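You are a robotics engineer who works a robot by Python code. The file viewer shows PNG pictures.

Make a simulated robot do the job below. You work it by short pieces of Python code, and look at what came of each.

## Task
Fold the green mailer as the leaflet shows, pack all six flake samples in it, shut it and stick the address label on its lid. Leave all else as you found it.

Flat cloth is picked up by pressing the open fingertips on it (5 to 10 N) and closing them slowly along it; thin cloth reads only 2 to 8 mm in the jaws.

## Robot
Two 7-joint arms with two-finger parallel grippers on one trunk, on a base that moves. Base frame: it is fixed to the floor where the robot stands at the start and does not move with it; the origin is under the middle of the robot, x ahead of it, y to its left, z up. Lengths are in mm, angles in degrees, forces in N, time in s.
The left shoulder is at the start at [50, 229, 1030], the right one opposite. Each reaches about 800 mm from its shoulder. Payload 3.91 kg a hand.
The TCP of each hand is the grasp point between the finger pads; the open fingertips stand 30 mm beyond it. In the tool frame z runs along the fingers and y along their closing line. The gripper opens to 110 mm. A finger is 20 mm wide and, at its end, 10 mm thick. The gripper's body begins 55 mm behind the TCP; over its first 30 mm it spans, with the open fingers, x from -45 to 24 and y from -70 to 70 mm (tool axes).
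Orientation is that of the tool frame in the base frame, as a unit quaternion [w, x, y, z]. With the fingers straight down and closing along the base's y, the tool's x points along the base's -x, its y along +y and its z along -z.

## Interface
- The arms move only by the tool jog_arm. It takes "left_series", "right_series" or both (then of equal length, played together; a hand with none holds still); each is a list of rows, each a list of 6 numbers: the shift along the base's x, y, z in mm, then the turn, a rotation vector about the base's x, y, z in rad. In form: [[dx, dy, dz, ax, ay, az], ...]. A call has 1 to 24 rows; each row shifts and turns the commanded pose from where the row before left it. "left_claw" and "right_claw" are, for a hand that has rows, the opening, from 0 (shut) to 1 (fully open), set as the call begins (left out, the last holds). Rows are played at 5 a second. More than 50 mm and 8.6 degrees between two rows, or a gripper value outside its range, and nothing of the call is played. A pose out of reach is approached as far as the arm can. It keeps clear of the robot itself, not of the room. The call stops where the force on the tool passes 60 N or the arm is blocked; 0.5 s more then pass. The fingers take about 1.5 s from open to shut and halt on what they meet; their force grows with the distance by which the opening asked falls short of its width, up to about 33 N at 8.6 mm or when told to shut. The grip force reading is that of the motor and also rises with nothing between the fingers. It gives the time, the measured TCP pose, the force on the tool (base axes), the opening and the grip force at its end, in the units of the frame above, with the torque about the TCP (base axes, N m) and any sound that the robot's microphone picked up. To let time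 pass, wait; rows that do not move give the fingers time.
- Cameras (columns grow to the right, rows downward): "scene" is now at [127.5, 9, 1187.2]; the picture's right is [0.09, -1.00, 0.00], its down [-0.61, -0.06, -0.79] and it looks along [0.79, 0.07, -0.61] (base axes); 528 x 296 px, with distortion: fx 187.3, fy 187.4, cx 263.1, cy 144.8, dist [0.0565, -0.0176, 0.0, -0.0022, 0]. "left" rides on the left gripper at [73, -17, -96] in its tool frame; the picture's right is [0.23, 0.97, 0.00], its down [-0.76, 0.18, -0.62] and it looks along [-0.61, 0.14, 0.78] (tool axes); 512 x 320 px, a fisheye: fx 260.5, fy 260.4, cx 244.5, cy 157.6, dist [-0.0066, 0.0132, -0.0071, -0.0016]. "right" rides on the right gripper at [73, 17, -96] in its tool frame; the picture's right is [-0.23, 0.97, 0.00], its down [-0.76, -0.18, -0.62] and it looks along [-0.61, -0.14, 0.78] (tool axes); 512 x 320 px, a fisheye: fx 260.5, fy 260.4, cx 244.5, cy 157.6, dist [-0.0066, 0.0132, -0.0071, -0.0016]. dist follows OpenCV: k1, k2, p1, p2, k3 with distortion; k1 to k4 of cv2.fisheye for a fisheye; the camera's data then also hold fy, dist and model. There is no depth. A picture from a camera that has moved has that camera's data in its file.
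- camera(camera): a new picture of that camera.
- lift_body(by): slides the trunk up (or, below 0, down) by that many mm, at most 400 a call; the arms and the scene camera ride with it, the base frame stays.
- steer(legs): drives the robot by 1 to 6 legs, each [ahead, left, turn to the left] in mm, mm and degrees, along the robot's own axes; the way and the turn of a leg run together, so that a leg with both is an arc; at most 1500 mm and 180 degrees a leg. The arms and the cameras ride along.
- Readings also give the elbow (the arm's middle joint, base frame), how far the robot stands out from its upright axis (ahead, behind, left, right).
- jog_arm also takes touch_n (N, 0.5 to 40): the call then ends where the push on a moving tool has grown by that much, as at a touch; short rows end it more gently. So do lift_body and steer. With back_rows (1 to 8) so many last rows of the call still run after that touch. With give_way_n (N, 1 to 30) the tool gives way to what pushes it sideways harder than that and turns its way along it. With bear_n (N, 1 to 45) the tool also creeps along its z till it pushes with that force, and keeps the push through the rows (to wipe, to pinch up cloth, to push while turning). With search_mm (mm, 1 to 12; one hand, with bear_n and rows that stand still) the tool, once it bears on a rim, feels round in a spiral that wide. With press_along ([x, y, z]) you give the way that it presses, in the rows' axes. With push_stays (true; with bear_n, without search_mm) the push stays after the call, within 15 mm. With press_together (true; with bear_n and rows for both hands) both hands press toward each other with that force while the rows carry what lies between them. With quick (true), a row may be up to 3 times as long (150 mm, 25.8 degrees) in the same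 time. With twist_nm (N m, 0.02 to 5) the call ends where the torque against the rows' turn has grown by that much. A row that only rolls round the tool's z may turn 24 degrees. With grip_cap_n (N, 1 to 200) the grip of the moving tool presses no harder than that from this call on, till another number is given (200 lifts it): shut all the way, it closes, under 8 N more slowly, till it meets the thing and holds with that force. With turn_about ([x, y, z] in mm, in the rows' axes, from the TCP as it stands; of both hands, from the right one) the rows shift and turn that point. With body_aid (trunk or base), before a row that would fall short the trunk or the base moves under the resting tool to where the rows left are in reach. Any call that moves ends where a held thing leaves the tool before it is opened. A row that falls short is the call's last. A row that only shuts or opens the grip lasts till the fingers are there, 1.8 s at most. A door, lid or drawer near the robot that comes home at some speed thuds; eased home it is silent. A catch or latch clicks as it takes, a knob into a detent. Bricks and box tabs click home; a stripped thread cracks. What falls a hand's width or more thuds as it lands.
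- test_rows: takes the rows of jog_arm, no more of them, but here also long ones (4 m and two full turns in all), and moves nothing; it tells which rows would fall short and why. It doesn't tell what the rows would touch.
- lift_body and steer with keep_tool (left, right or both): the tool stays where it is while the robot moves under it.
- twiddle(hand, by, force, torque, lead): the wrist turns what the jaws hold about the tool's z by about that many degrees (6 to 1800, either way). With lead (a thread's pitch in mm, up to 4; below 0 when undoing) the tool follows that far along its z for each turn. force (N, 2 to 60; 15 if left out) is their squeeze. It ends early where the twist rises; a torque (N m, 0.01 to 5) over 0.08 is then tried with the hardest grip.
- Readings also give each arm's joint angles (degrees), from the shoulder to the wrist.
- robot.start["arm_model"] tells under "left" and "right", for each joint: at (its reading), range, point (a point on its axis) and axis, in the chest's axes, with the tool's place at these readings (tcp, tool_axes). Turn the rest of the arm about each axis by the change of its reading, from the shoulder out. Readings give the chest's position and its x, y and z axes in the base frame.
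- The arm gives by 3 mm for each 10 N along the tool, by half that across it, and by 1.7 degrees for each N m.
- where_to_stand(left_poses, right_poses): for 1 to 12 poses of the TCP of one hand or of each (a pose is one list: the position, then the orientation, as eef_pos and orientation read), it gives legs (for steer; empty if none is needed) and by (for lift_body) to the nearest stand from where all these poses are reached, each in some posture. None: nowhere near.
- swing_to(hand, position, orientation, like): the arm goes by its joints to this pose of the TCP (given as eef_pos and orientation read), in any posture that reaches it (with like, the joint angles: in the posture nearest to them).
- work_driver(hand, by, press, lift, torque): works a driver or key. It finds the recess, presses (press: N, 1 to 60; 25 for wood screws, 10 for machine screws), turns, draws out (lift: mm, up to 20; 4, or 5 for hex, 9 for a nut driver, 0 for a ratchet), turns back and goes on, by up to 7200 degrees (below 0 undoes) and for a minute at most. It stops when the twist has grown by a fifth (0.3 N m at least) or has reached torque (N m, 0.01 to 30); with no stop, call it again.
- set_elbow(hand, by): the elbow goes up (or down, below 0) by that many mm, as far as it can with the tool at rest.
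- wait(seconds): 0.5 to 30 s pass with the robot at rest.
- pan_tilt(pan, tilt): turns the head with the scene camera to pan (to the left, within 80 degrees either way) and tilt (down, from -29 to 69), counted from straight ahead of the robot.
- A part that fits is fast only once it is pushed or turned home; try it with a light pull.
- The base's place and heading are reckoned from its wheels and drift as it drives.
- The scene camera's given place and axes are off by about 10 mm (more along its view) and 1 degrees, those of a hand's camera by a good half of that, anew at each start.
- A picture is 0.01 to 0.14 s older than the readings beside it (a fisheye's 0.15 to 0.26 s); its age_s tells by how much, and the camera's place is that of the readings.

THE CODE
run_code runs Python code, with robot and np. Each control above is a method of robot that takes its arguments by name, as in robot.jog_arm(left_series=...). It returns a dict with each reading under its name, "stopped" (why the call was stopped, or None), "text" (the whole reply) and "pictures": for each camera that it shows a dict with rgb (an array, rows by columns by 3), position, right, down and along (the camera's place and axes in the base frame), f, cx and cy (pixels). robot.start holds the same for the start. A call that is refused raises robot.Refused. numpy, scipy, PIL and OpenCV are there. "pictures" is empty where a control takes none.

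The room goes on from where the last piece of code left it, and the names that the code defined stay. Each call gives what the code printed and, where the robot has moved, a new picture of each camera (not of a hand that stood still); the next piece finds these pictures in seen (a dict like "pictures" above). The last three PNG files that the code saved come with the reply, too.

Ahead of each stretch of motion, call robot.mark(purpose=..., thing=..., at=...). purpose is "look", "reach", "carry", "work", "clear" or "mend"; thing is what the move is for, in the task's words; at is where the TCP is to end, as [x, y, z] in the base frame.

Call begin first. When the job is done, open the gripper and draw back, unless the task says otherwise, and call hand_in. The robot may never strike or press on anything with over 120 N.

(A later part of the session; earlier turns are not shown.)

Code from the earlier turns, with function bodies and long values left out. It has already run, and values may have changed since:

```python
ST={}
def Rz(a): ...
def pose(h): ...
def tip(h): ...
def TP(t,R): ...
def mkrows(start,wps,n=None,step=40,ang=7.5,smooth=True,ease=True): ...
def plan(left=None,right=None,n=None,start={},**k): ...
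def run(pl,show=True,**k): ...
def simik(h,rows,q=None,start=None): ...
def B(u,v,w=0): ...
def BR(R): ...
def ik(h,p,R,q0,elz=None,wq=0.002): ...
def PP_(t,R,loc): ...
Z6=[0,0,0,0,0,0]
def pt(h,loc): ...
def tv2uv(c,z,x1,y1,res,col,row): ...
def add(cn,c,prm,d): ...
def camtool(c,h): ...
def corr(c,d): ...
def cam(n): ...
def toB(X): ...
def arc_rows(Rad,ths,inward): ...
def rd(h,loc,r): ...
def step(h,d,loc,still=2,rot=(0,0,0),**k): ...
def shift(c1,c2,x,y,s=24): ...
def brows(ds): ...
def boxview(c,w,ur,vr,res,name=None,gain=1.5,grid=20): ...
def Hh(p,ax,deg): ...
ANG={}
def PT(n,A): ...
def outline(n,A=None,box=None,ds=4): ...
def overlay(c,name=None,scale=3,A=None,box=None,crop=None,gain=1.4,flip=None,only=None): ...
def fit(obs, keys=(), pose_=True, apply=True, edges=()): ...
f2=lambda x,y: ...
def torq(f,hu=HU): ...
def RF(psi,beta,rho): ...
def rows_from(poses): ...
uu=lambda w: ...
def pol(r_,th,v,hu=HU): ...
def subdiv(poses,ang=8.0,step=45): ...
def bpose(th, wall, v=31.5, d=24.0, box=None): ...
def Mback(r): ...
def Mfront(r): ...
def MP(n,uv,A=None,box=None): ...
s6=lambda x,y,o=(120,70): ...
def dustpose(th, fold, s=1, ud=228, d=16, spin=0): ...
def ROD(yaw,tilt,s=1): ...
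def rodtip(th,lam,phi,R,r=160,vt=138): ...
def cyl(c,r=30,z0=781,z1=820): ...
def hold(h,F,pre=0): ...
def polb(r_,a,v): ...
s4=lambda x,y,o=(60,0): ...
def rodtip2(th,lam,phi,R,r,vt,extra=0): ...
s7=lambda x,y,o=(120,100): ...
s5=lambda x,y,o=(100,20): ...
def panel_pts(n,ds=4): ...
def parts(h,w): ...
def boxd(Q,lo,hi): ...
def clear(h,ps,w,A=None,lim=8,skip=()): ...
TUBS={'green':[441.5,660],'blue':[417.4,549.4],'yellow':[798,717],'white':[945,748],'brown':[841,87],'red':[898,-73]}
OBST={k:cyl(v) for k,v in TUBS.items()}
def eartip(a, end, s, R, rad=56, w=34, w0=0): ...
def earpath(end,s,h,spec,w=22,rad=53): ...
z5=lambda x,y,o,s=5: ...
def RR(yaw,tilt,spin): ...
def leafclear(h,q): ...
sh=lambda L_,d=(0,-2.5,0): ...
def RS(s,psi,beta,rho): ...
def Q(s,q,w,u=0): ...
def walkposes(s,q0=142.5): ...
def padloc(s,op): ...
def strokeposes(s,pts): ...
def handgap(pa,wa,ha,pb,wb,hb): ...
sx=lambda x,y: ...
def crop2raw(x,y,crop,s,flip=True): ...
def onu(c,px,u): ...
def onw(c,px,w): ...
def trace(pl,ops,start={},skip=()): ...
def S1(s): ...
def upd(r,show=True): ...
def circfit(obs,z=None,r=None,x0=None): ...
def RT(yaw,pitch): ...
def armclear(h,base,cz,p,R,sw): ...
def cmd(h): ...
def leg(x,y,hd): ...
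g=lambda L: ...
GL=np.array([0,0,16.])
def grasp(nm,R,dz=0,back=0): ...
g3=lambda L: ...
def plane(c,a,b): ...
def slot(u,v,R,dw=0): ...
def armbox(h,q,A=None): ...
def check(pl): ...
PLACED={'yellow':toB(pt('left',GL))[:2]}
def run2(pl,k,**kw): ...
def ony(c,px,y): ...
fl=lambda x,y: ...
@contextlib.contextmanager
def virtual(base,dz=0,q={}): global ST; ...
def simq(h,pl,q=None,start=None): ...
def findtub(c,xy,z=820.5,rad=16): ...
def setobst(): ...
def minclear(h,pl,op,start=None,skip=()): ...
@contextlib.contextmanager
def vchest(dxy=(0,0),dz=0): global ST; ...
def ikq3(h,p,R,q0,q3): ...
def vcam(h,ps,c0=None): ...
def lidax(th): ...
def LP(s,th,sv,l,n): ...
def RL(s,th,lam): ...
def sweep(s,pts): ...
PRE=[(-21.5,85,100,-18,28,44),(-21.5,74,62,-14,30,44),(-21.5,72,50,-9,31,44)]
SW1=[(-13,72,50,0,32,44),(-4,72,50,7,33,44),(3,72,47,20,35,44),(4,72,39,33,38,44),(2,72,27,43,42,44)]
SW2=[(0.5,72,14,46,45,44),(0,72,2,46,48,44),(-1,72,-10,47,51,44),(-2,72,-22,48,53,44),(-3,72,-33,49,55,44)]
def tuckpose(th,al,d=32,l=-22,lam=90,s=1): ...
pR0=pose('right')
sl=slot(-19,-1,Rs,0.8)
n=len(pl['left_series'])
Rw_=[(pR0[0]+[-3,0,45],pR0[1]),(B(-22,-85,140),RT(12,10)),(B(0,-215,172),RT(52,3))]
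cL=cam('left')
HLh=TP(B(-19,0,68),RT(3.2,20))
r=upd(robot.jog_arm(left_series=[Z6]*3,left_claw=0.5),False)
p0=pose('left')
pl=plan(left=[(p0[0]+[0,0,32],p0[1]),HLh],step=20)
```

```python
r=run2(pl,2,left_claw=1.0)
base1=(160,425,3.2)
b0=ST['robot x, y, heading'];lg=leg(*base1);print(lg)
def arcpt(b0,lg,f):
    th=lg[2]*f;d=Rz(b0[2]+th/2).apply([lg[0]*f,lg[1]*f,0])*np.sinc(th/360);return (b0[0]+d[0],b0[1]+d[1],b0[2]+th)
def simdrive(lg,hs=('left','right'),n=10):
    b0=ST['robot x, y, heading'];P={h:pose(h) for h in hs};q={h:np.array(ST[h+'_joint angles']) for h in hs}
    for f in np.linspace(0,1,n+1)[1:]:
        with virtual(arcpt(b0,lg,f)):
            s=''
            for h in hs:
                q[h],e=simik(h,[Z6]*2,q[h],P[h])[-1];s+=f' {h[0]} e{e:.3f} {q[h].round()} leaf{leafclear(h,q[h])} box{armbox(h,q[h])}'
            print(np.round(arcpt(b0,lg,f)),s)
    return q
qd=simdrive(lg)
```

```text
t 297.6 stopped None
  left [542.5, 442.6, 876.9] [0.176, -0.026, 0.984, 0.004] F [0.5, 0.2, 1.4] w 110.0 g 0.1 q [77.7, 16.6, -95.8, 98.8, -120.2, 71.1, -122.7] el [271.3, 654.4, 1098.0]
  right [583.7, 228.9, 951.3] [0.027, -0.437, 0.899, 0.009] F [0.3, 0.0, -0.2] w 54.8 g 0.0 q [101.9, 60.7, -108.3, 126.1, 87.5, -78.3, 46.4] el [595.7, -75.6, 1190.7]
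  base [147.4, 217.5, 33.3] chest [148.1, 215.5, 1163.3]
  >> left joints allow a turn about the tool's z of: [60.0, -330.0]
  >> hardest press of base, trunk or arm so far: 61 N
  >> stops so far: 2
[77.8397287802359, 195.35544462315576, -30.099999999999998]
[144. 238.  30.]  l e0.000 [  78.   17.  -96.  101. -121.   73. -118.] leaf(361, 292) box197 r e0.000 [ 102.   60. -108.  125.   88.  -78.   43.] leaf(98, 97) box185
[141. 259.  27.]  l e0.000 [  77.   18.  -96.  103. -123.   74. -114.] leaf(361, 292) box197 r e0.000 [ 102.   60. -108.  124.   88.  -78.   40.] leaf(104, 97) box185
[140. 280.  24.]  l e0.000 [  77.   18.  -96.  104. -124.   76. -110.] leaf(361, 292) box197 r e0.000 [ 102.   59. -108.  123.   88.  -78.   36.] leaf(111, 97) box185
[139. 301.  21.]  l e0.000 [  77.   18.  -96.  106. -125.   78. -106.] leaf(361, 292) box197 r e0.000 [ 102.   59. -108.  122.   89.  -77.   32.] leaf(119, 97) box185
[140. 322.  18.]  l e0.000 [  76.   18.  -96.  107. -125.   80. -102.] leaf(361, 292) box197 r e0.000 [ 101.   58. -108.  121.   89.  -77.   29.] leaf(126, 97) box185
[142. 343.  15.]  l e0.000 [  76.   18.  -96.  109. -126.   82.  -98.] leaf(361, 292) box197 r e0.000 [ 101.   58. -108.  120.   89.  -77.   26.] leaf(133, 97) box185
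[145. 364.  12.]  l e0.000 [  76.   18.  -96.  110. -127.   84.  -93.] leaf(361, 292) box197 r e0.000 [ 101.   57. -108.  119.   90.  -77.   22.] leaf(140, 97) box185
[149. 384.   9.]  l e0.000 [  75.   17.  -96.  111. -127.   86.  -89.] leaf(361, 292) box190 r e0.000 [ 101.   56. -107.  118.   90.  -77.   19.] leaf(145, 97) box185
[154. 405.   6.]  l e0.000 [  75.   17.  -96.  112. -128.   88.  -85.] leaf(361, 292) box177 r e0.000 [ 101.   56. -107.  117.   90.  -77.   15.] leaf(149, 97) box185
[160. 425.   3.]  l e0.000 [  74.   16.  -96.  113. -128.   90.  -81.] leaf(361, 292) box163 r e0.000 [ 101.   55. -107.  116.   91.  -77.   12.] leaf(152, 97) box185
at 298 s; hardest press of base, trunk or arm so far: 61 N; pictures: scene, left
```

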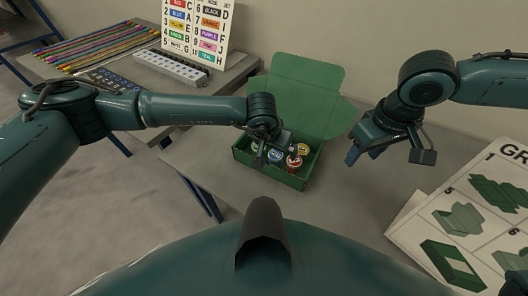

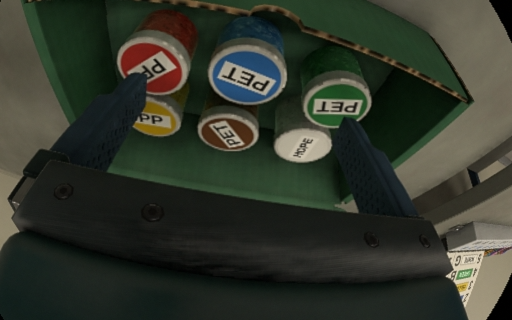

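```python
cLpre=cam('left');cRpre=cam('right')
tp_pre={k:toB(np.r_[findtub(cLpre,B(*PLACED[k])[:2],823.5,10)[0],0])[:2].round(1) for k in PLACED};print(tp_pre)
robot.mark(purpose='reach',thing="mailer lid's flaps",at=[float(x) for x in pose('right')[0]])
r=upd(robot.steer(legs=[lg],keep_tool='both'))
cS=cam('scene');cL=cam('left');cR=cam('right')
tp_post={k:toB(np.r_[findtub(cL,B(*PLACED[k])[:2],823.5,10)[0],0])[:2].round(1) for k in PLACED};print(tp_post)
overlay(cS,'s.png',3);overlay(cR,'r.png',3);overlay(cL,'l.png',3);
```

```text
{'yellow': array([ 39.8, -65.5]), 'white': array([38.2, 58.2]), 'brown': array([42.3, -4.1]), 'green': array([-15. ,  60.7]), 'red': array([-11.9, -62.5]), 'blue': array([-19.1,  -2.8])}
t 302.6 stopped None
  left [541.3, 446.7, 876.7] [0.175, -0.026, 0.984, 0.002] F [-0.9, -0.1, 0.2] w 110.0 g 0.1 q [74.2, 16.3, -96.0, 113.0, -128.2, 89.2, -81.2] el [482.7, 746.0, 1079.7]
  right [581.3, 231.1, 950.0] [0.025, -0.436, 0.899, 0.009] F [0.0, -0.2, -0.4] w 54.8 g 0.0 q [99.5, 55.2, -105.8, 116.2, 90.5, -77.6, 11.5] el [423.3, -29.5, 1191.5]
  base [160.5, 425.8, 2.9] chest [157.9, 429.9, 1163.9]
  >> hardest press of base, trunk or arm so far: 61 N
  >> stops so far: 2
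{'yellow': array([ 39.9, -64.5]), 'white': array([37.3, 59.2]), 'brown': array([41.8, -3. ]), 'green': array([-15.9,  61.8]), 'red': array([-11.9, -62.5]), 'blue': array([-19. ,  -2.3])}
at 303 s; hardest press of base, trunk or arm so far: 61 N; pictures: scene, right, left, s.png, r.png, l.png
```

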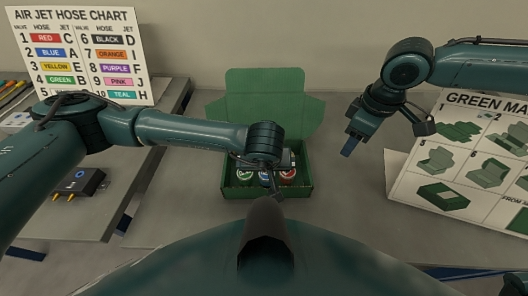

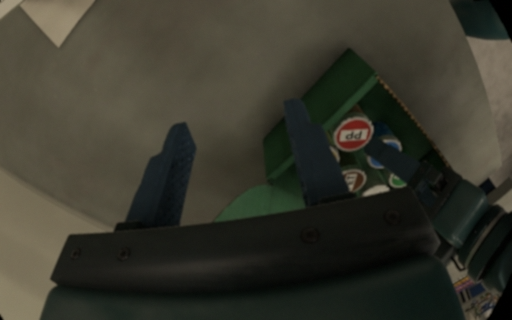

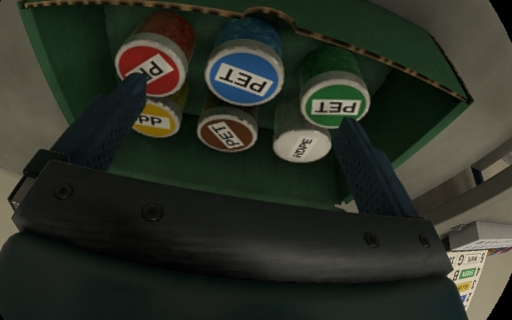

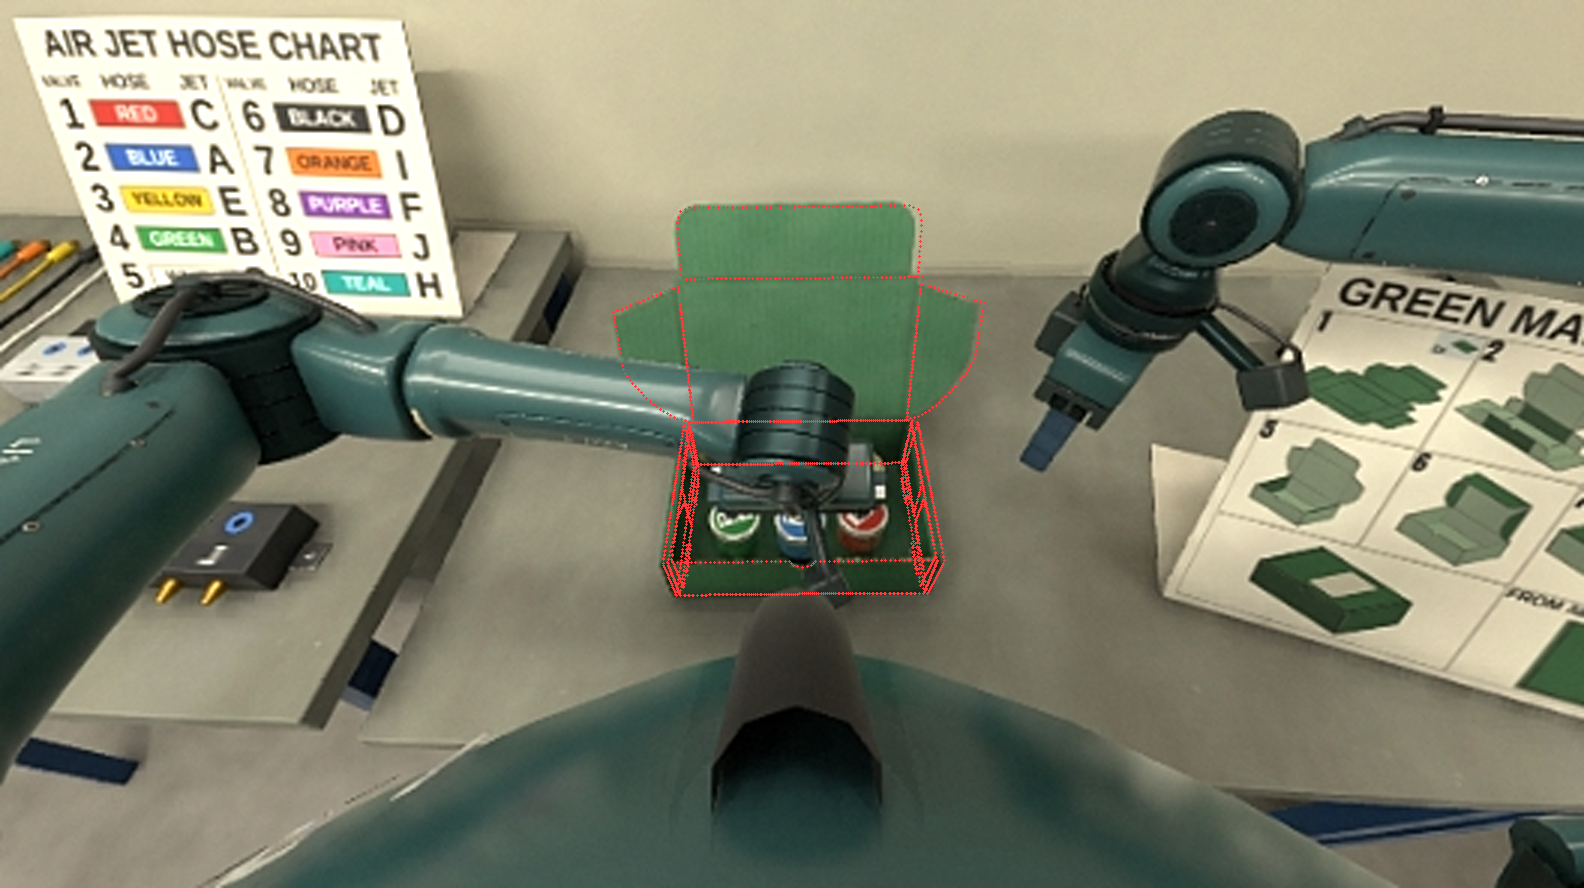

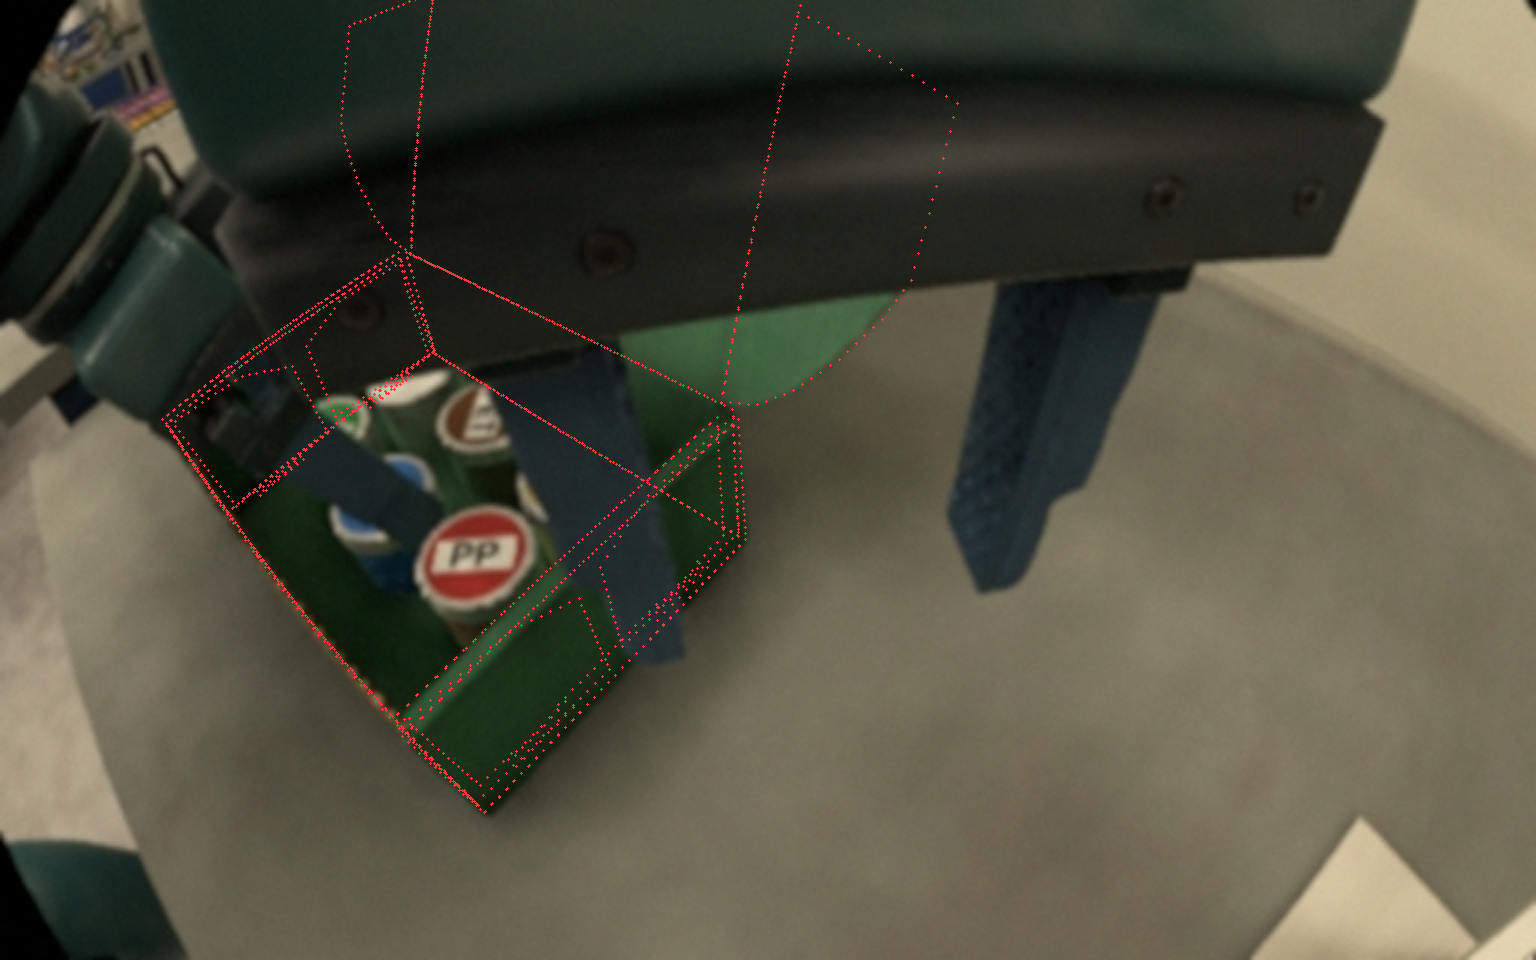

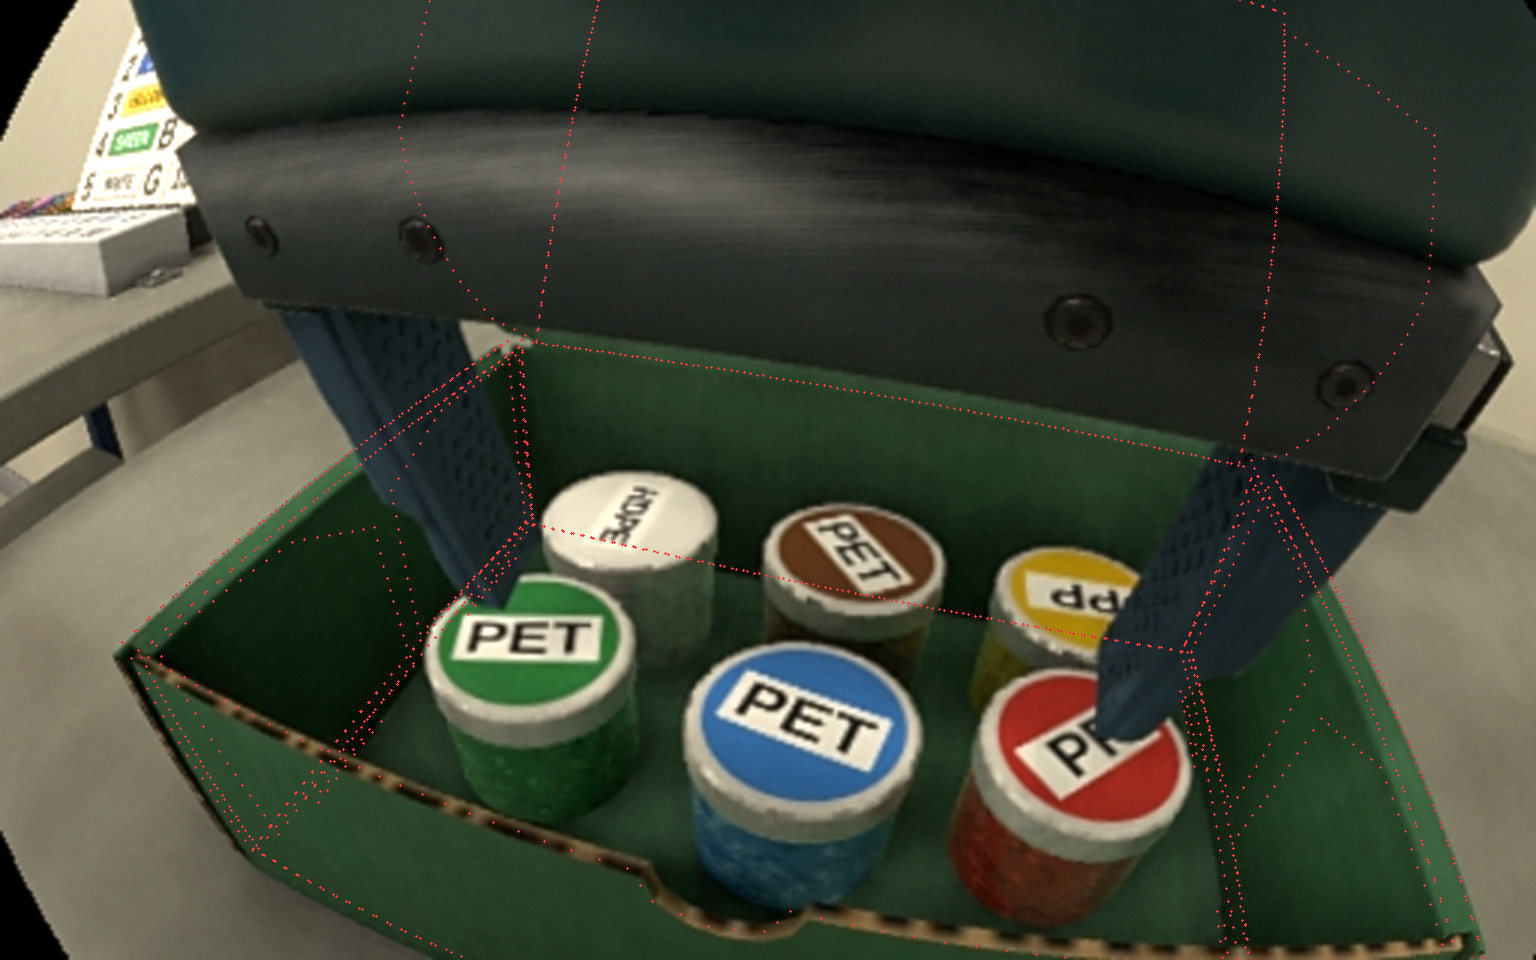

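```python
for k in tp_post: PLACED[k]=tp_post[k]
setobst()
HL=TP(B(-6,0,51),RT(3.2,20))
pre=sweep(-1,PRE)
pl=plan(left=[HL],right=pre,step=35)
trace(pl,{'left':110,'right':44});check(pl)
q_,_=simq('right',pl)
sw=sweep(-1,SW1+SW2);rows=rows_from([pre[-1]]+sw);print(simq('right',{'right_series':rows},q_,pre[-1])[1])
print([handgap(HL,110,'left',p,44,'right') for p in sw])
```

```text
0  l [-20.   4.  67.] [] r [  14. -213.  139.] [] 90
1  l [-19.   3.  65.] [] r [  47. -213.  139.] [] 109
2  l [-17.   3.  63.] [] r [  80. -214.  139.] [] 133
3  l [-15.   2.  61.] [] r [ 112. -214.  138.] [] 161
4  l [-14.   2.  59.] [] r [ 135. -213.  137.] [] 179
5  l [-12.   2.  58.] [] r [ 150. -213.  136.] [] 189
6  l [-10.   1.  56.] [] r [ 157. -212.  134.] [] 194
7  l [-9.  1. 54.] ['tip-/red:8'] r [ 158. -210.  131.] [] 194
8  l [-7.  0. 52.] ['tip-/red:7'] r [ 152. -177.  123.] [] 166
9  l [-6.  0. 51.] ['tip+/green:7', 'tip-/red:6'] r [ 145. -161.  123.] ['tip+/dustR:7', 'fin+/dustR:1'] 151
left arm-box 154
right arm-box 128
left q_end [  73.   15.  -97.  108. -129.   87.  -83.] maxerr 0.0 elbow [ 483.  738. 1073.] leaflet clear (arm,hand) [352 287]
right q_end [ 82.  24. -91.  39. 124. -93. -71.] maxerr 0.001 elbow [ 513.  111. 1123.] leaflet clear (arm,hand) [57 48]
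10 rows: every row is in reach
{'err': np.float64(0.001), 'leaf': [55, 37], 'box': 91, 'q': [71.0, 49.0, -83.0, 91.0, 129.0, -53.0, -68.0], 'el': [438.0, -6.0, 1094.0]}
[(135, ('body', 'tip+')), (121, ('body', 'tip+')), (104, ('body', 'tip+')), (89, ('body', 'tip+')), (75, ('body', 'tip+')), (65, ('body', 'tip+')), (58, ('body', 'tip+')), (52, ('body', 'tip+')), (48, ('body', 'tip+')), (46, ('body', 'tip+'))]
at 303 s; hardest press of base, trunk or arm so far: 61 N; pictures: scene
```

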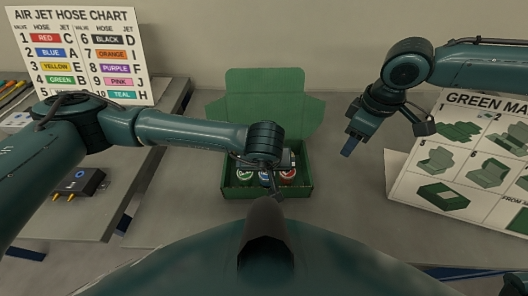

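```python
robot.mark(purpose='reach',thing='right dust flap',at=[float(x) for x in pre[-1][0]])
r=run(pl,right_claw=0.4)
robot.mark(purpose='work',thing='mailer (hold it down)',at=[float(x) for x in HL[0]-[0,0,5]])
hold('left',22)
cS=cam('scene');cL=cam('left');cR=cam('right')
overlay(cS,'s.png',5,crop=(180,30,400,220));overlay(cR,'r.png',3);overlay(cL,'l.png',2);
```

```text
t 305.1 stopped None
  left [557.6, 442.8, 858.3] [0.175, -0.026, 0.984, 0.002] F [0.1, -0.4, -0.8] w 110.0 g 0.0 q [72.7, 15.4, -97.4, 108.1, -129.9, 85.9, -83.4] el [481.6, 738.5, 1076.7]
  right [737.6, 275.7, 926.7] [0.05, -0.655, 0.686, 0.314] F [-0.5, 0.4, -0.6] w 44.2 g 0.0 q [80.5, 23.3, -87.3, 37.4, 120.7, -94.3, -71.2] el [515.7, 112.6, 1118.0]
  base [160.5, 425.8, 2.9] chest [159.2, 429.8, 1166.0]
  >> left joints allow a turn about the tool's z of: [110.0, -290.0]
  >> right joints allow a turn about the tool's z of: [250.0, -100.0]
  >> hardest press of base, trunk or arm so far: 61 N
  >> stops so far: 2
  >> stopped: stopped in row 4 (left hand): the force on the tool changed by as much as was asked; the commanded pose now lies on the row's line, as far along as the tool got
left pt [-5.55 -1.78 45.34] F(box) [-0.4  0.   0.8] stop
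left pt [-5.57 -1.82 44.95] F(box) [-1.5  1.4 14.5] 
[-2.4, 1.5, 20.9] [0.21, 0.04, 0.04]
at 307 s; hardest press of base, trunk or arm so far: 61 N; pictures: scene, right, left, s.png, r.png, l.png
```

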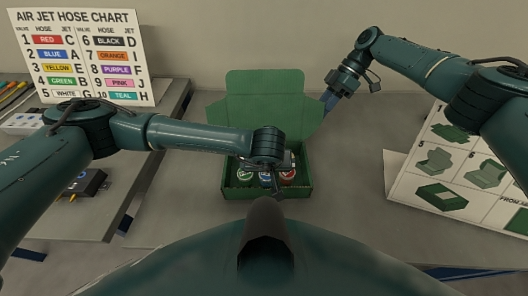

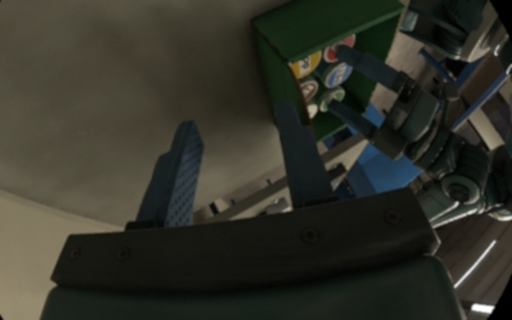

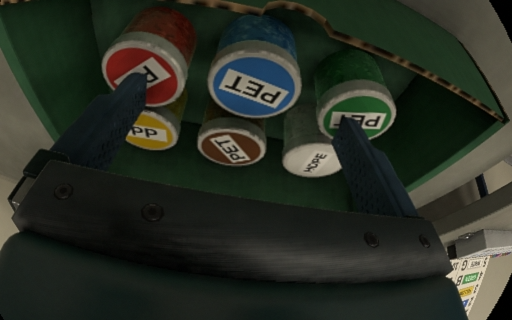

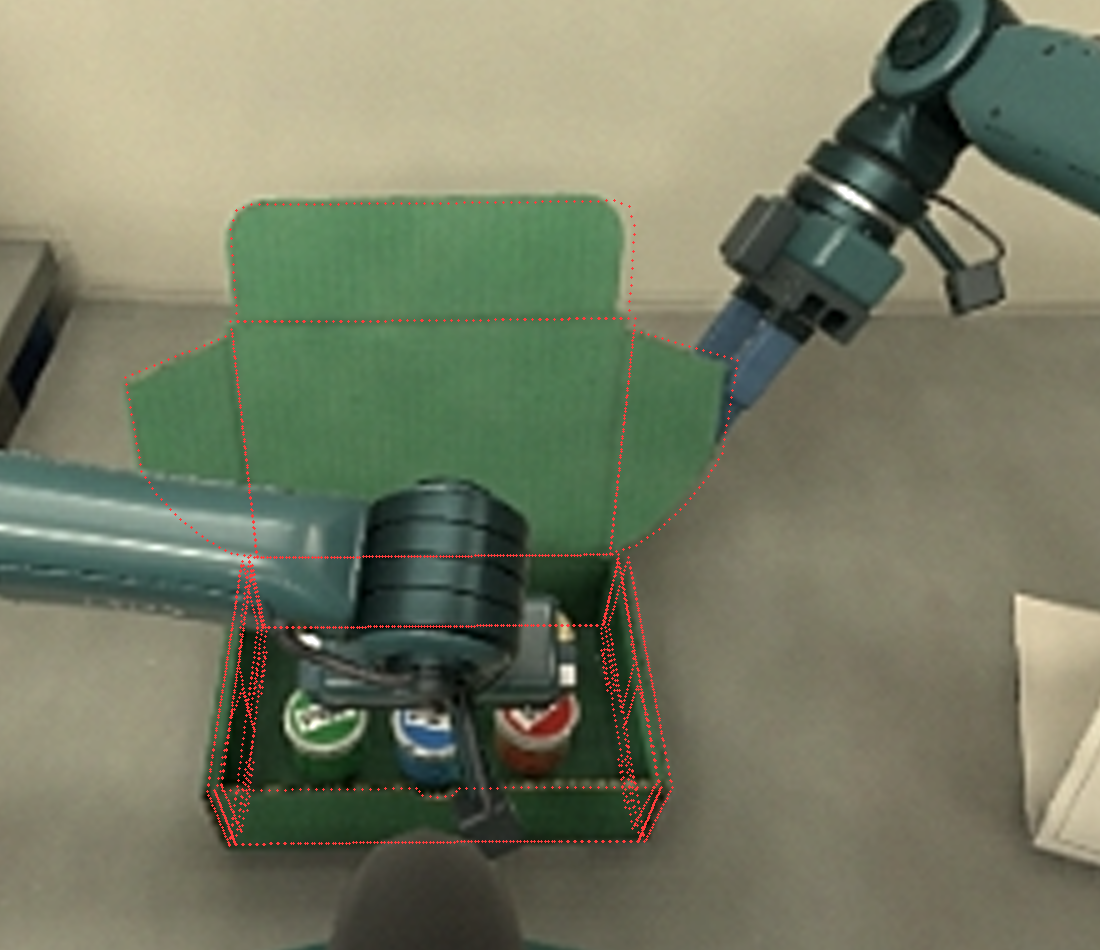

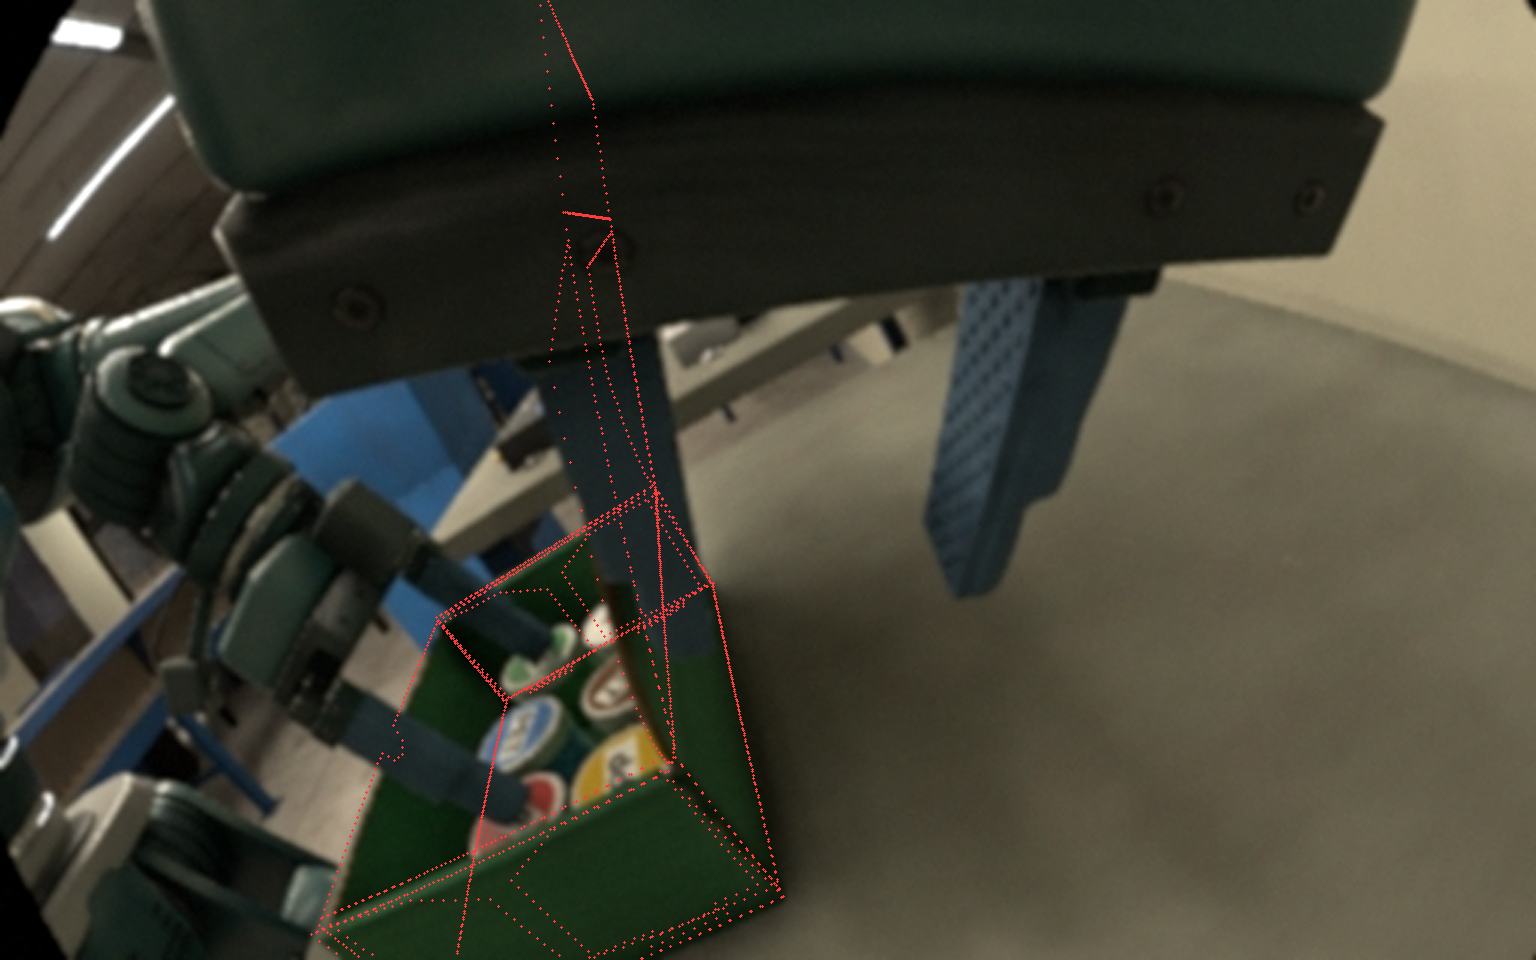

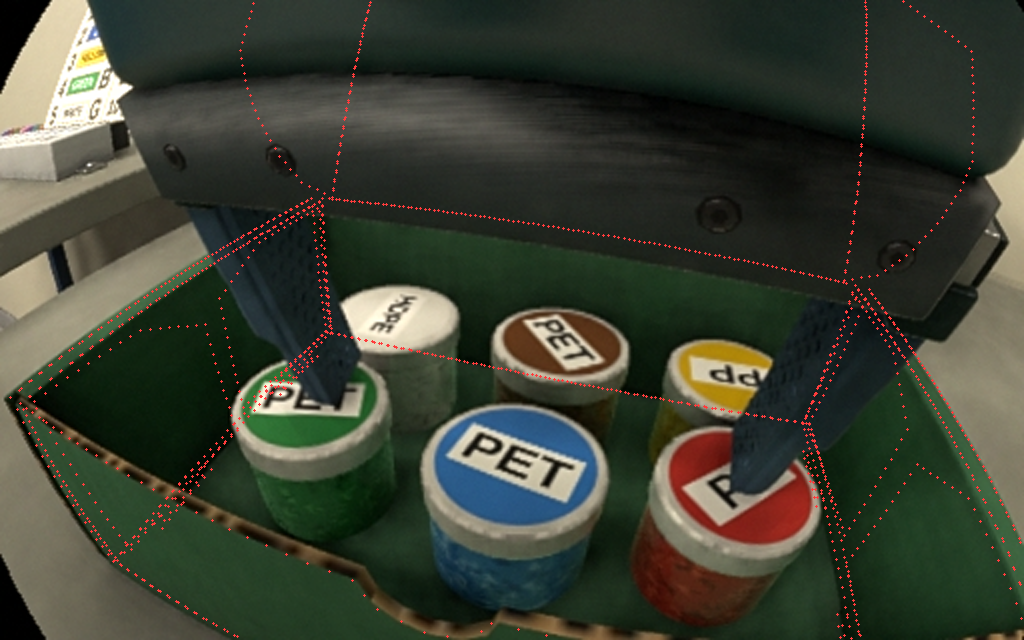

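```python
sw1=sweep(-1,SW1)
robot.mark(purpose='work',thing='right dust flap',at=[float(x) for x in sweep(-1,SW2)[-1][0]])
rows=rows_from(subdiv([pose('right')]+sw1));print(len(rows))
r=upd(robot.jog_arm(right_series=rows,touch_n=12))
cS=cam('scene');cL=cam('left');cR=cam('right')
A=dict(ANG);A.update(lid=5.5,dustR=58)
overlay(cS,'s.png',5,A=A,crop=(180,30,400,220));overlay(cR,'r.png',3,A=A);print(ST['left_force'],toB(tip('left')))
```

```text
7
t 311.7 stopped None
  left [556.9, 441.7, 853.7] [0.18, -0.025, 0.983, 0.005] F [-2.0, 1.6, 20.5] w 110.0 g 0.1 q [72.3, 15.1, -98.2, 107.6, -130.9, 85.5, -83.1] el [482.6, 736.7, 1072.1]
  right [646.5, 290.2, 942.9] [-0.257, 0.685, -0.635, -0.249] F [1.6, -2.6, -1.8] w 44.2 g 0.2 q [73.4, 54.5, -82.5, 95.2, 115.1, -59.2, -62.3] el [419.3, -28.1, 1113.1]
  base [160.5, 425.9, 2.9] chest [156.7, 429.0, 1168.4]
  >> left_still pressing with: 22
  >> right joints allow a turn about the tool's z of: [260.0, -110.0]
  >> hardest press of base, trunk or arm so far: 61 N
  >> stops so far: 2
[-2.0, 1.6, 20.5] [-5.46822454 -1.82471771 44.94678683]
at 312 s; hardest press of base, trunk or arm so far: 61 N; pictures: scene, right, s.png, r.png
```

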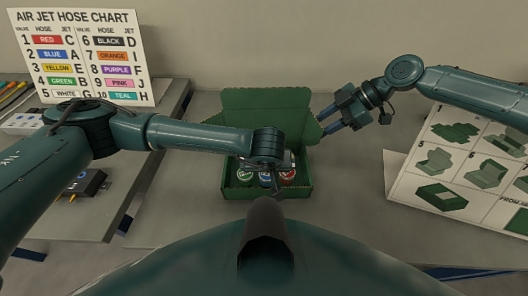

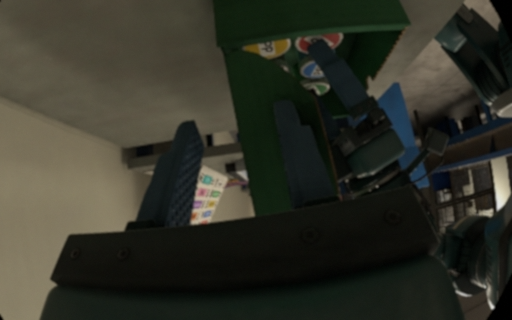

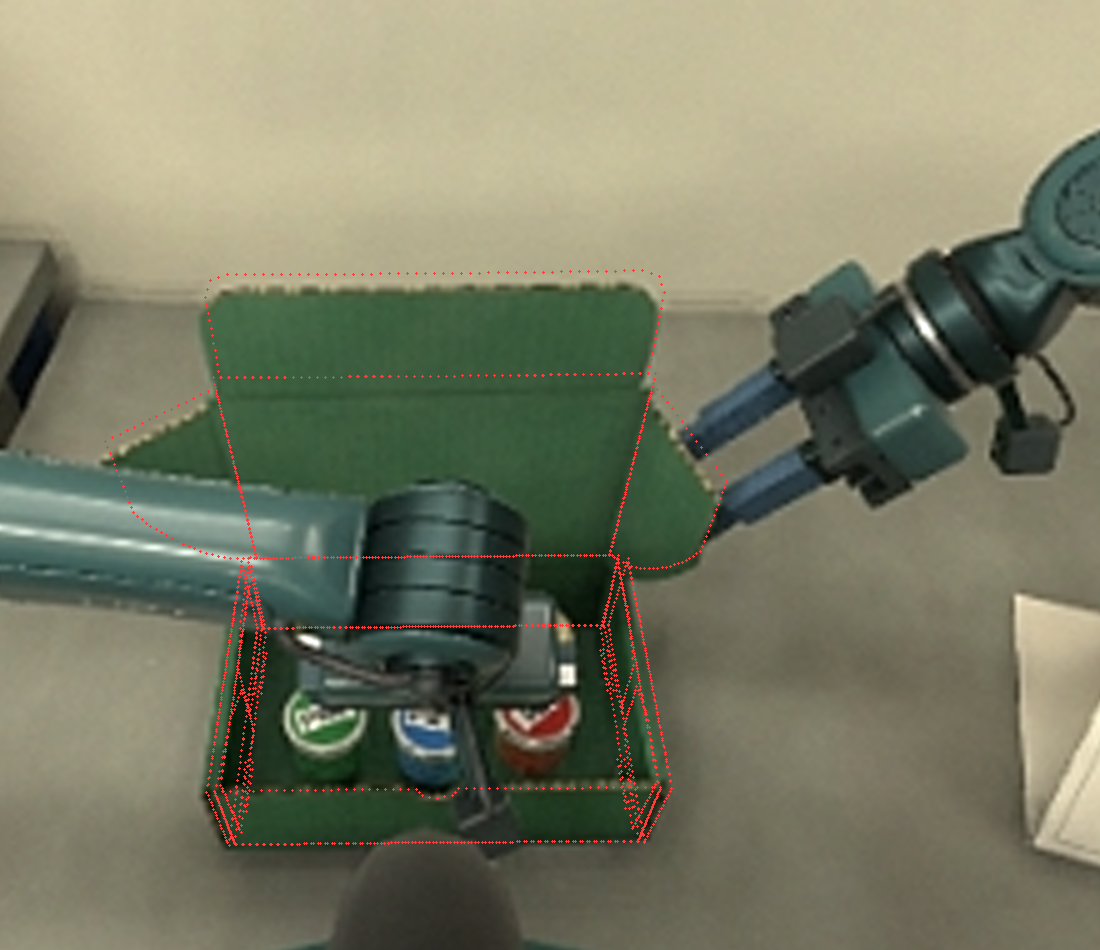

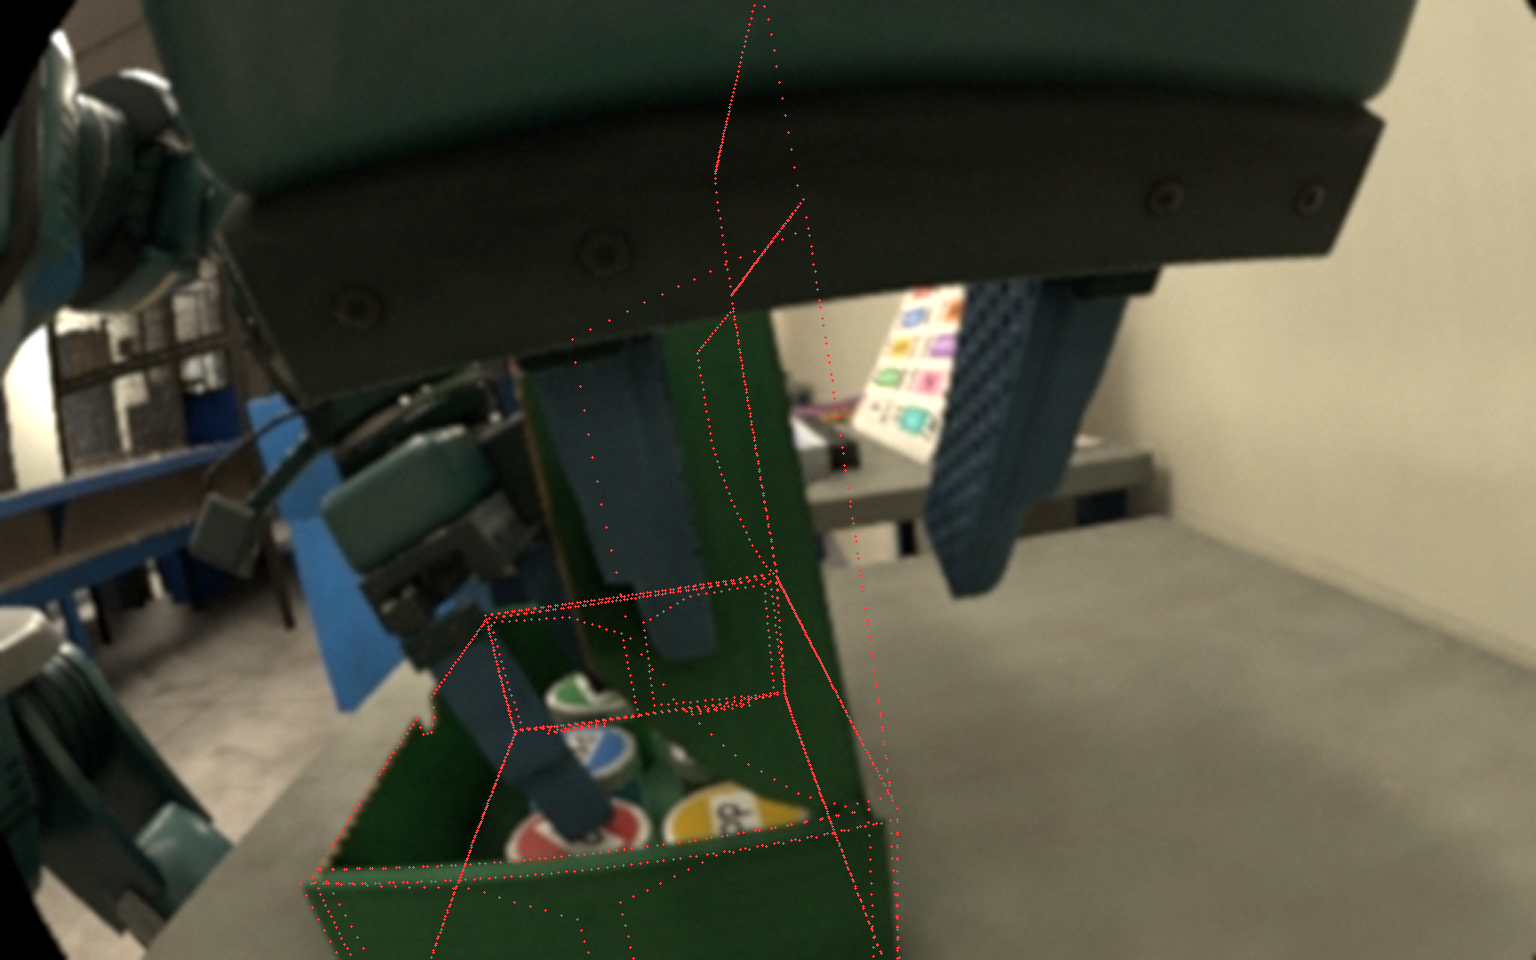

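```python
sw2=sweep(-1,SW2)
rows=rows_from(subdiv([sw1[-1]]+sw2));print(len(rows))
r=upd(robot.jog_arm(right_series=rows,touch_n=12))
cS=cam('scene');cL=cam('left');cR=cam('right')
A=dict(ANG);A.update(lid=0,dustR=135)
overlay(cS,'s.png',5,A=A,crop=(180,30,400,220));overlay(cR,'r.png',3,A=A,gain=2);print(ST['left_force'],toB(tip('left')))
```

```text
5
t 314.6 stopped None
  left [556.9, 441.7, 853.7] [0.18, -0.025, 0.983, 0.005] F [-1.5, 2.7, 20.9] w 110.0 g 0.1 q [72.5, 15.2, -98.0, 107.8, -130.7, 85.7, -83.1] el [481.3, 735.9, 1072.6]
  right [646.8, 343.8, 940.0] [-0.299, 0.639, -0.614, -0.353] F [-0.2, -0.9, 0.4] w 44.3 g 0.6 q [67.7, 48.2, -79.3, 90.1, 126.7, -55.4, -67.6] el [437.1, -4.8, 1086.5]
  base [160.5, 425.9, 2.9] chest [156.6, 428.5, 1165.7]
  >> left_still pressing with: 22
  >> right joints allow a turn about the tool's z of: [260.0, -110.0]
  >> hardest press of base, trunk or arm so far: 61 N
  >> stops so far: 2
[-1.5, 2.7, 20.9] [-5.46822454 -1.82471771 44.94678683]
at 315 s; hardest press of base, trunk or arm so far: 61 N; pictures: scene, right, s.png, r.png
```

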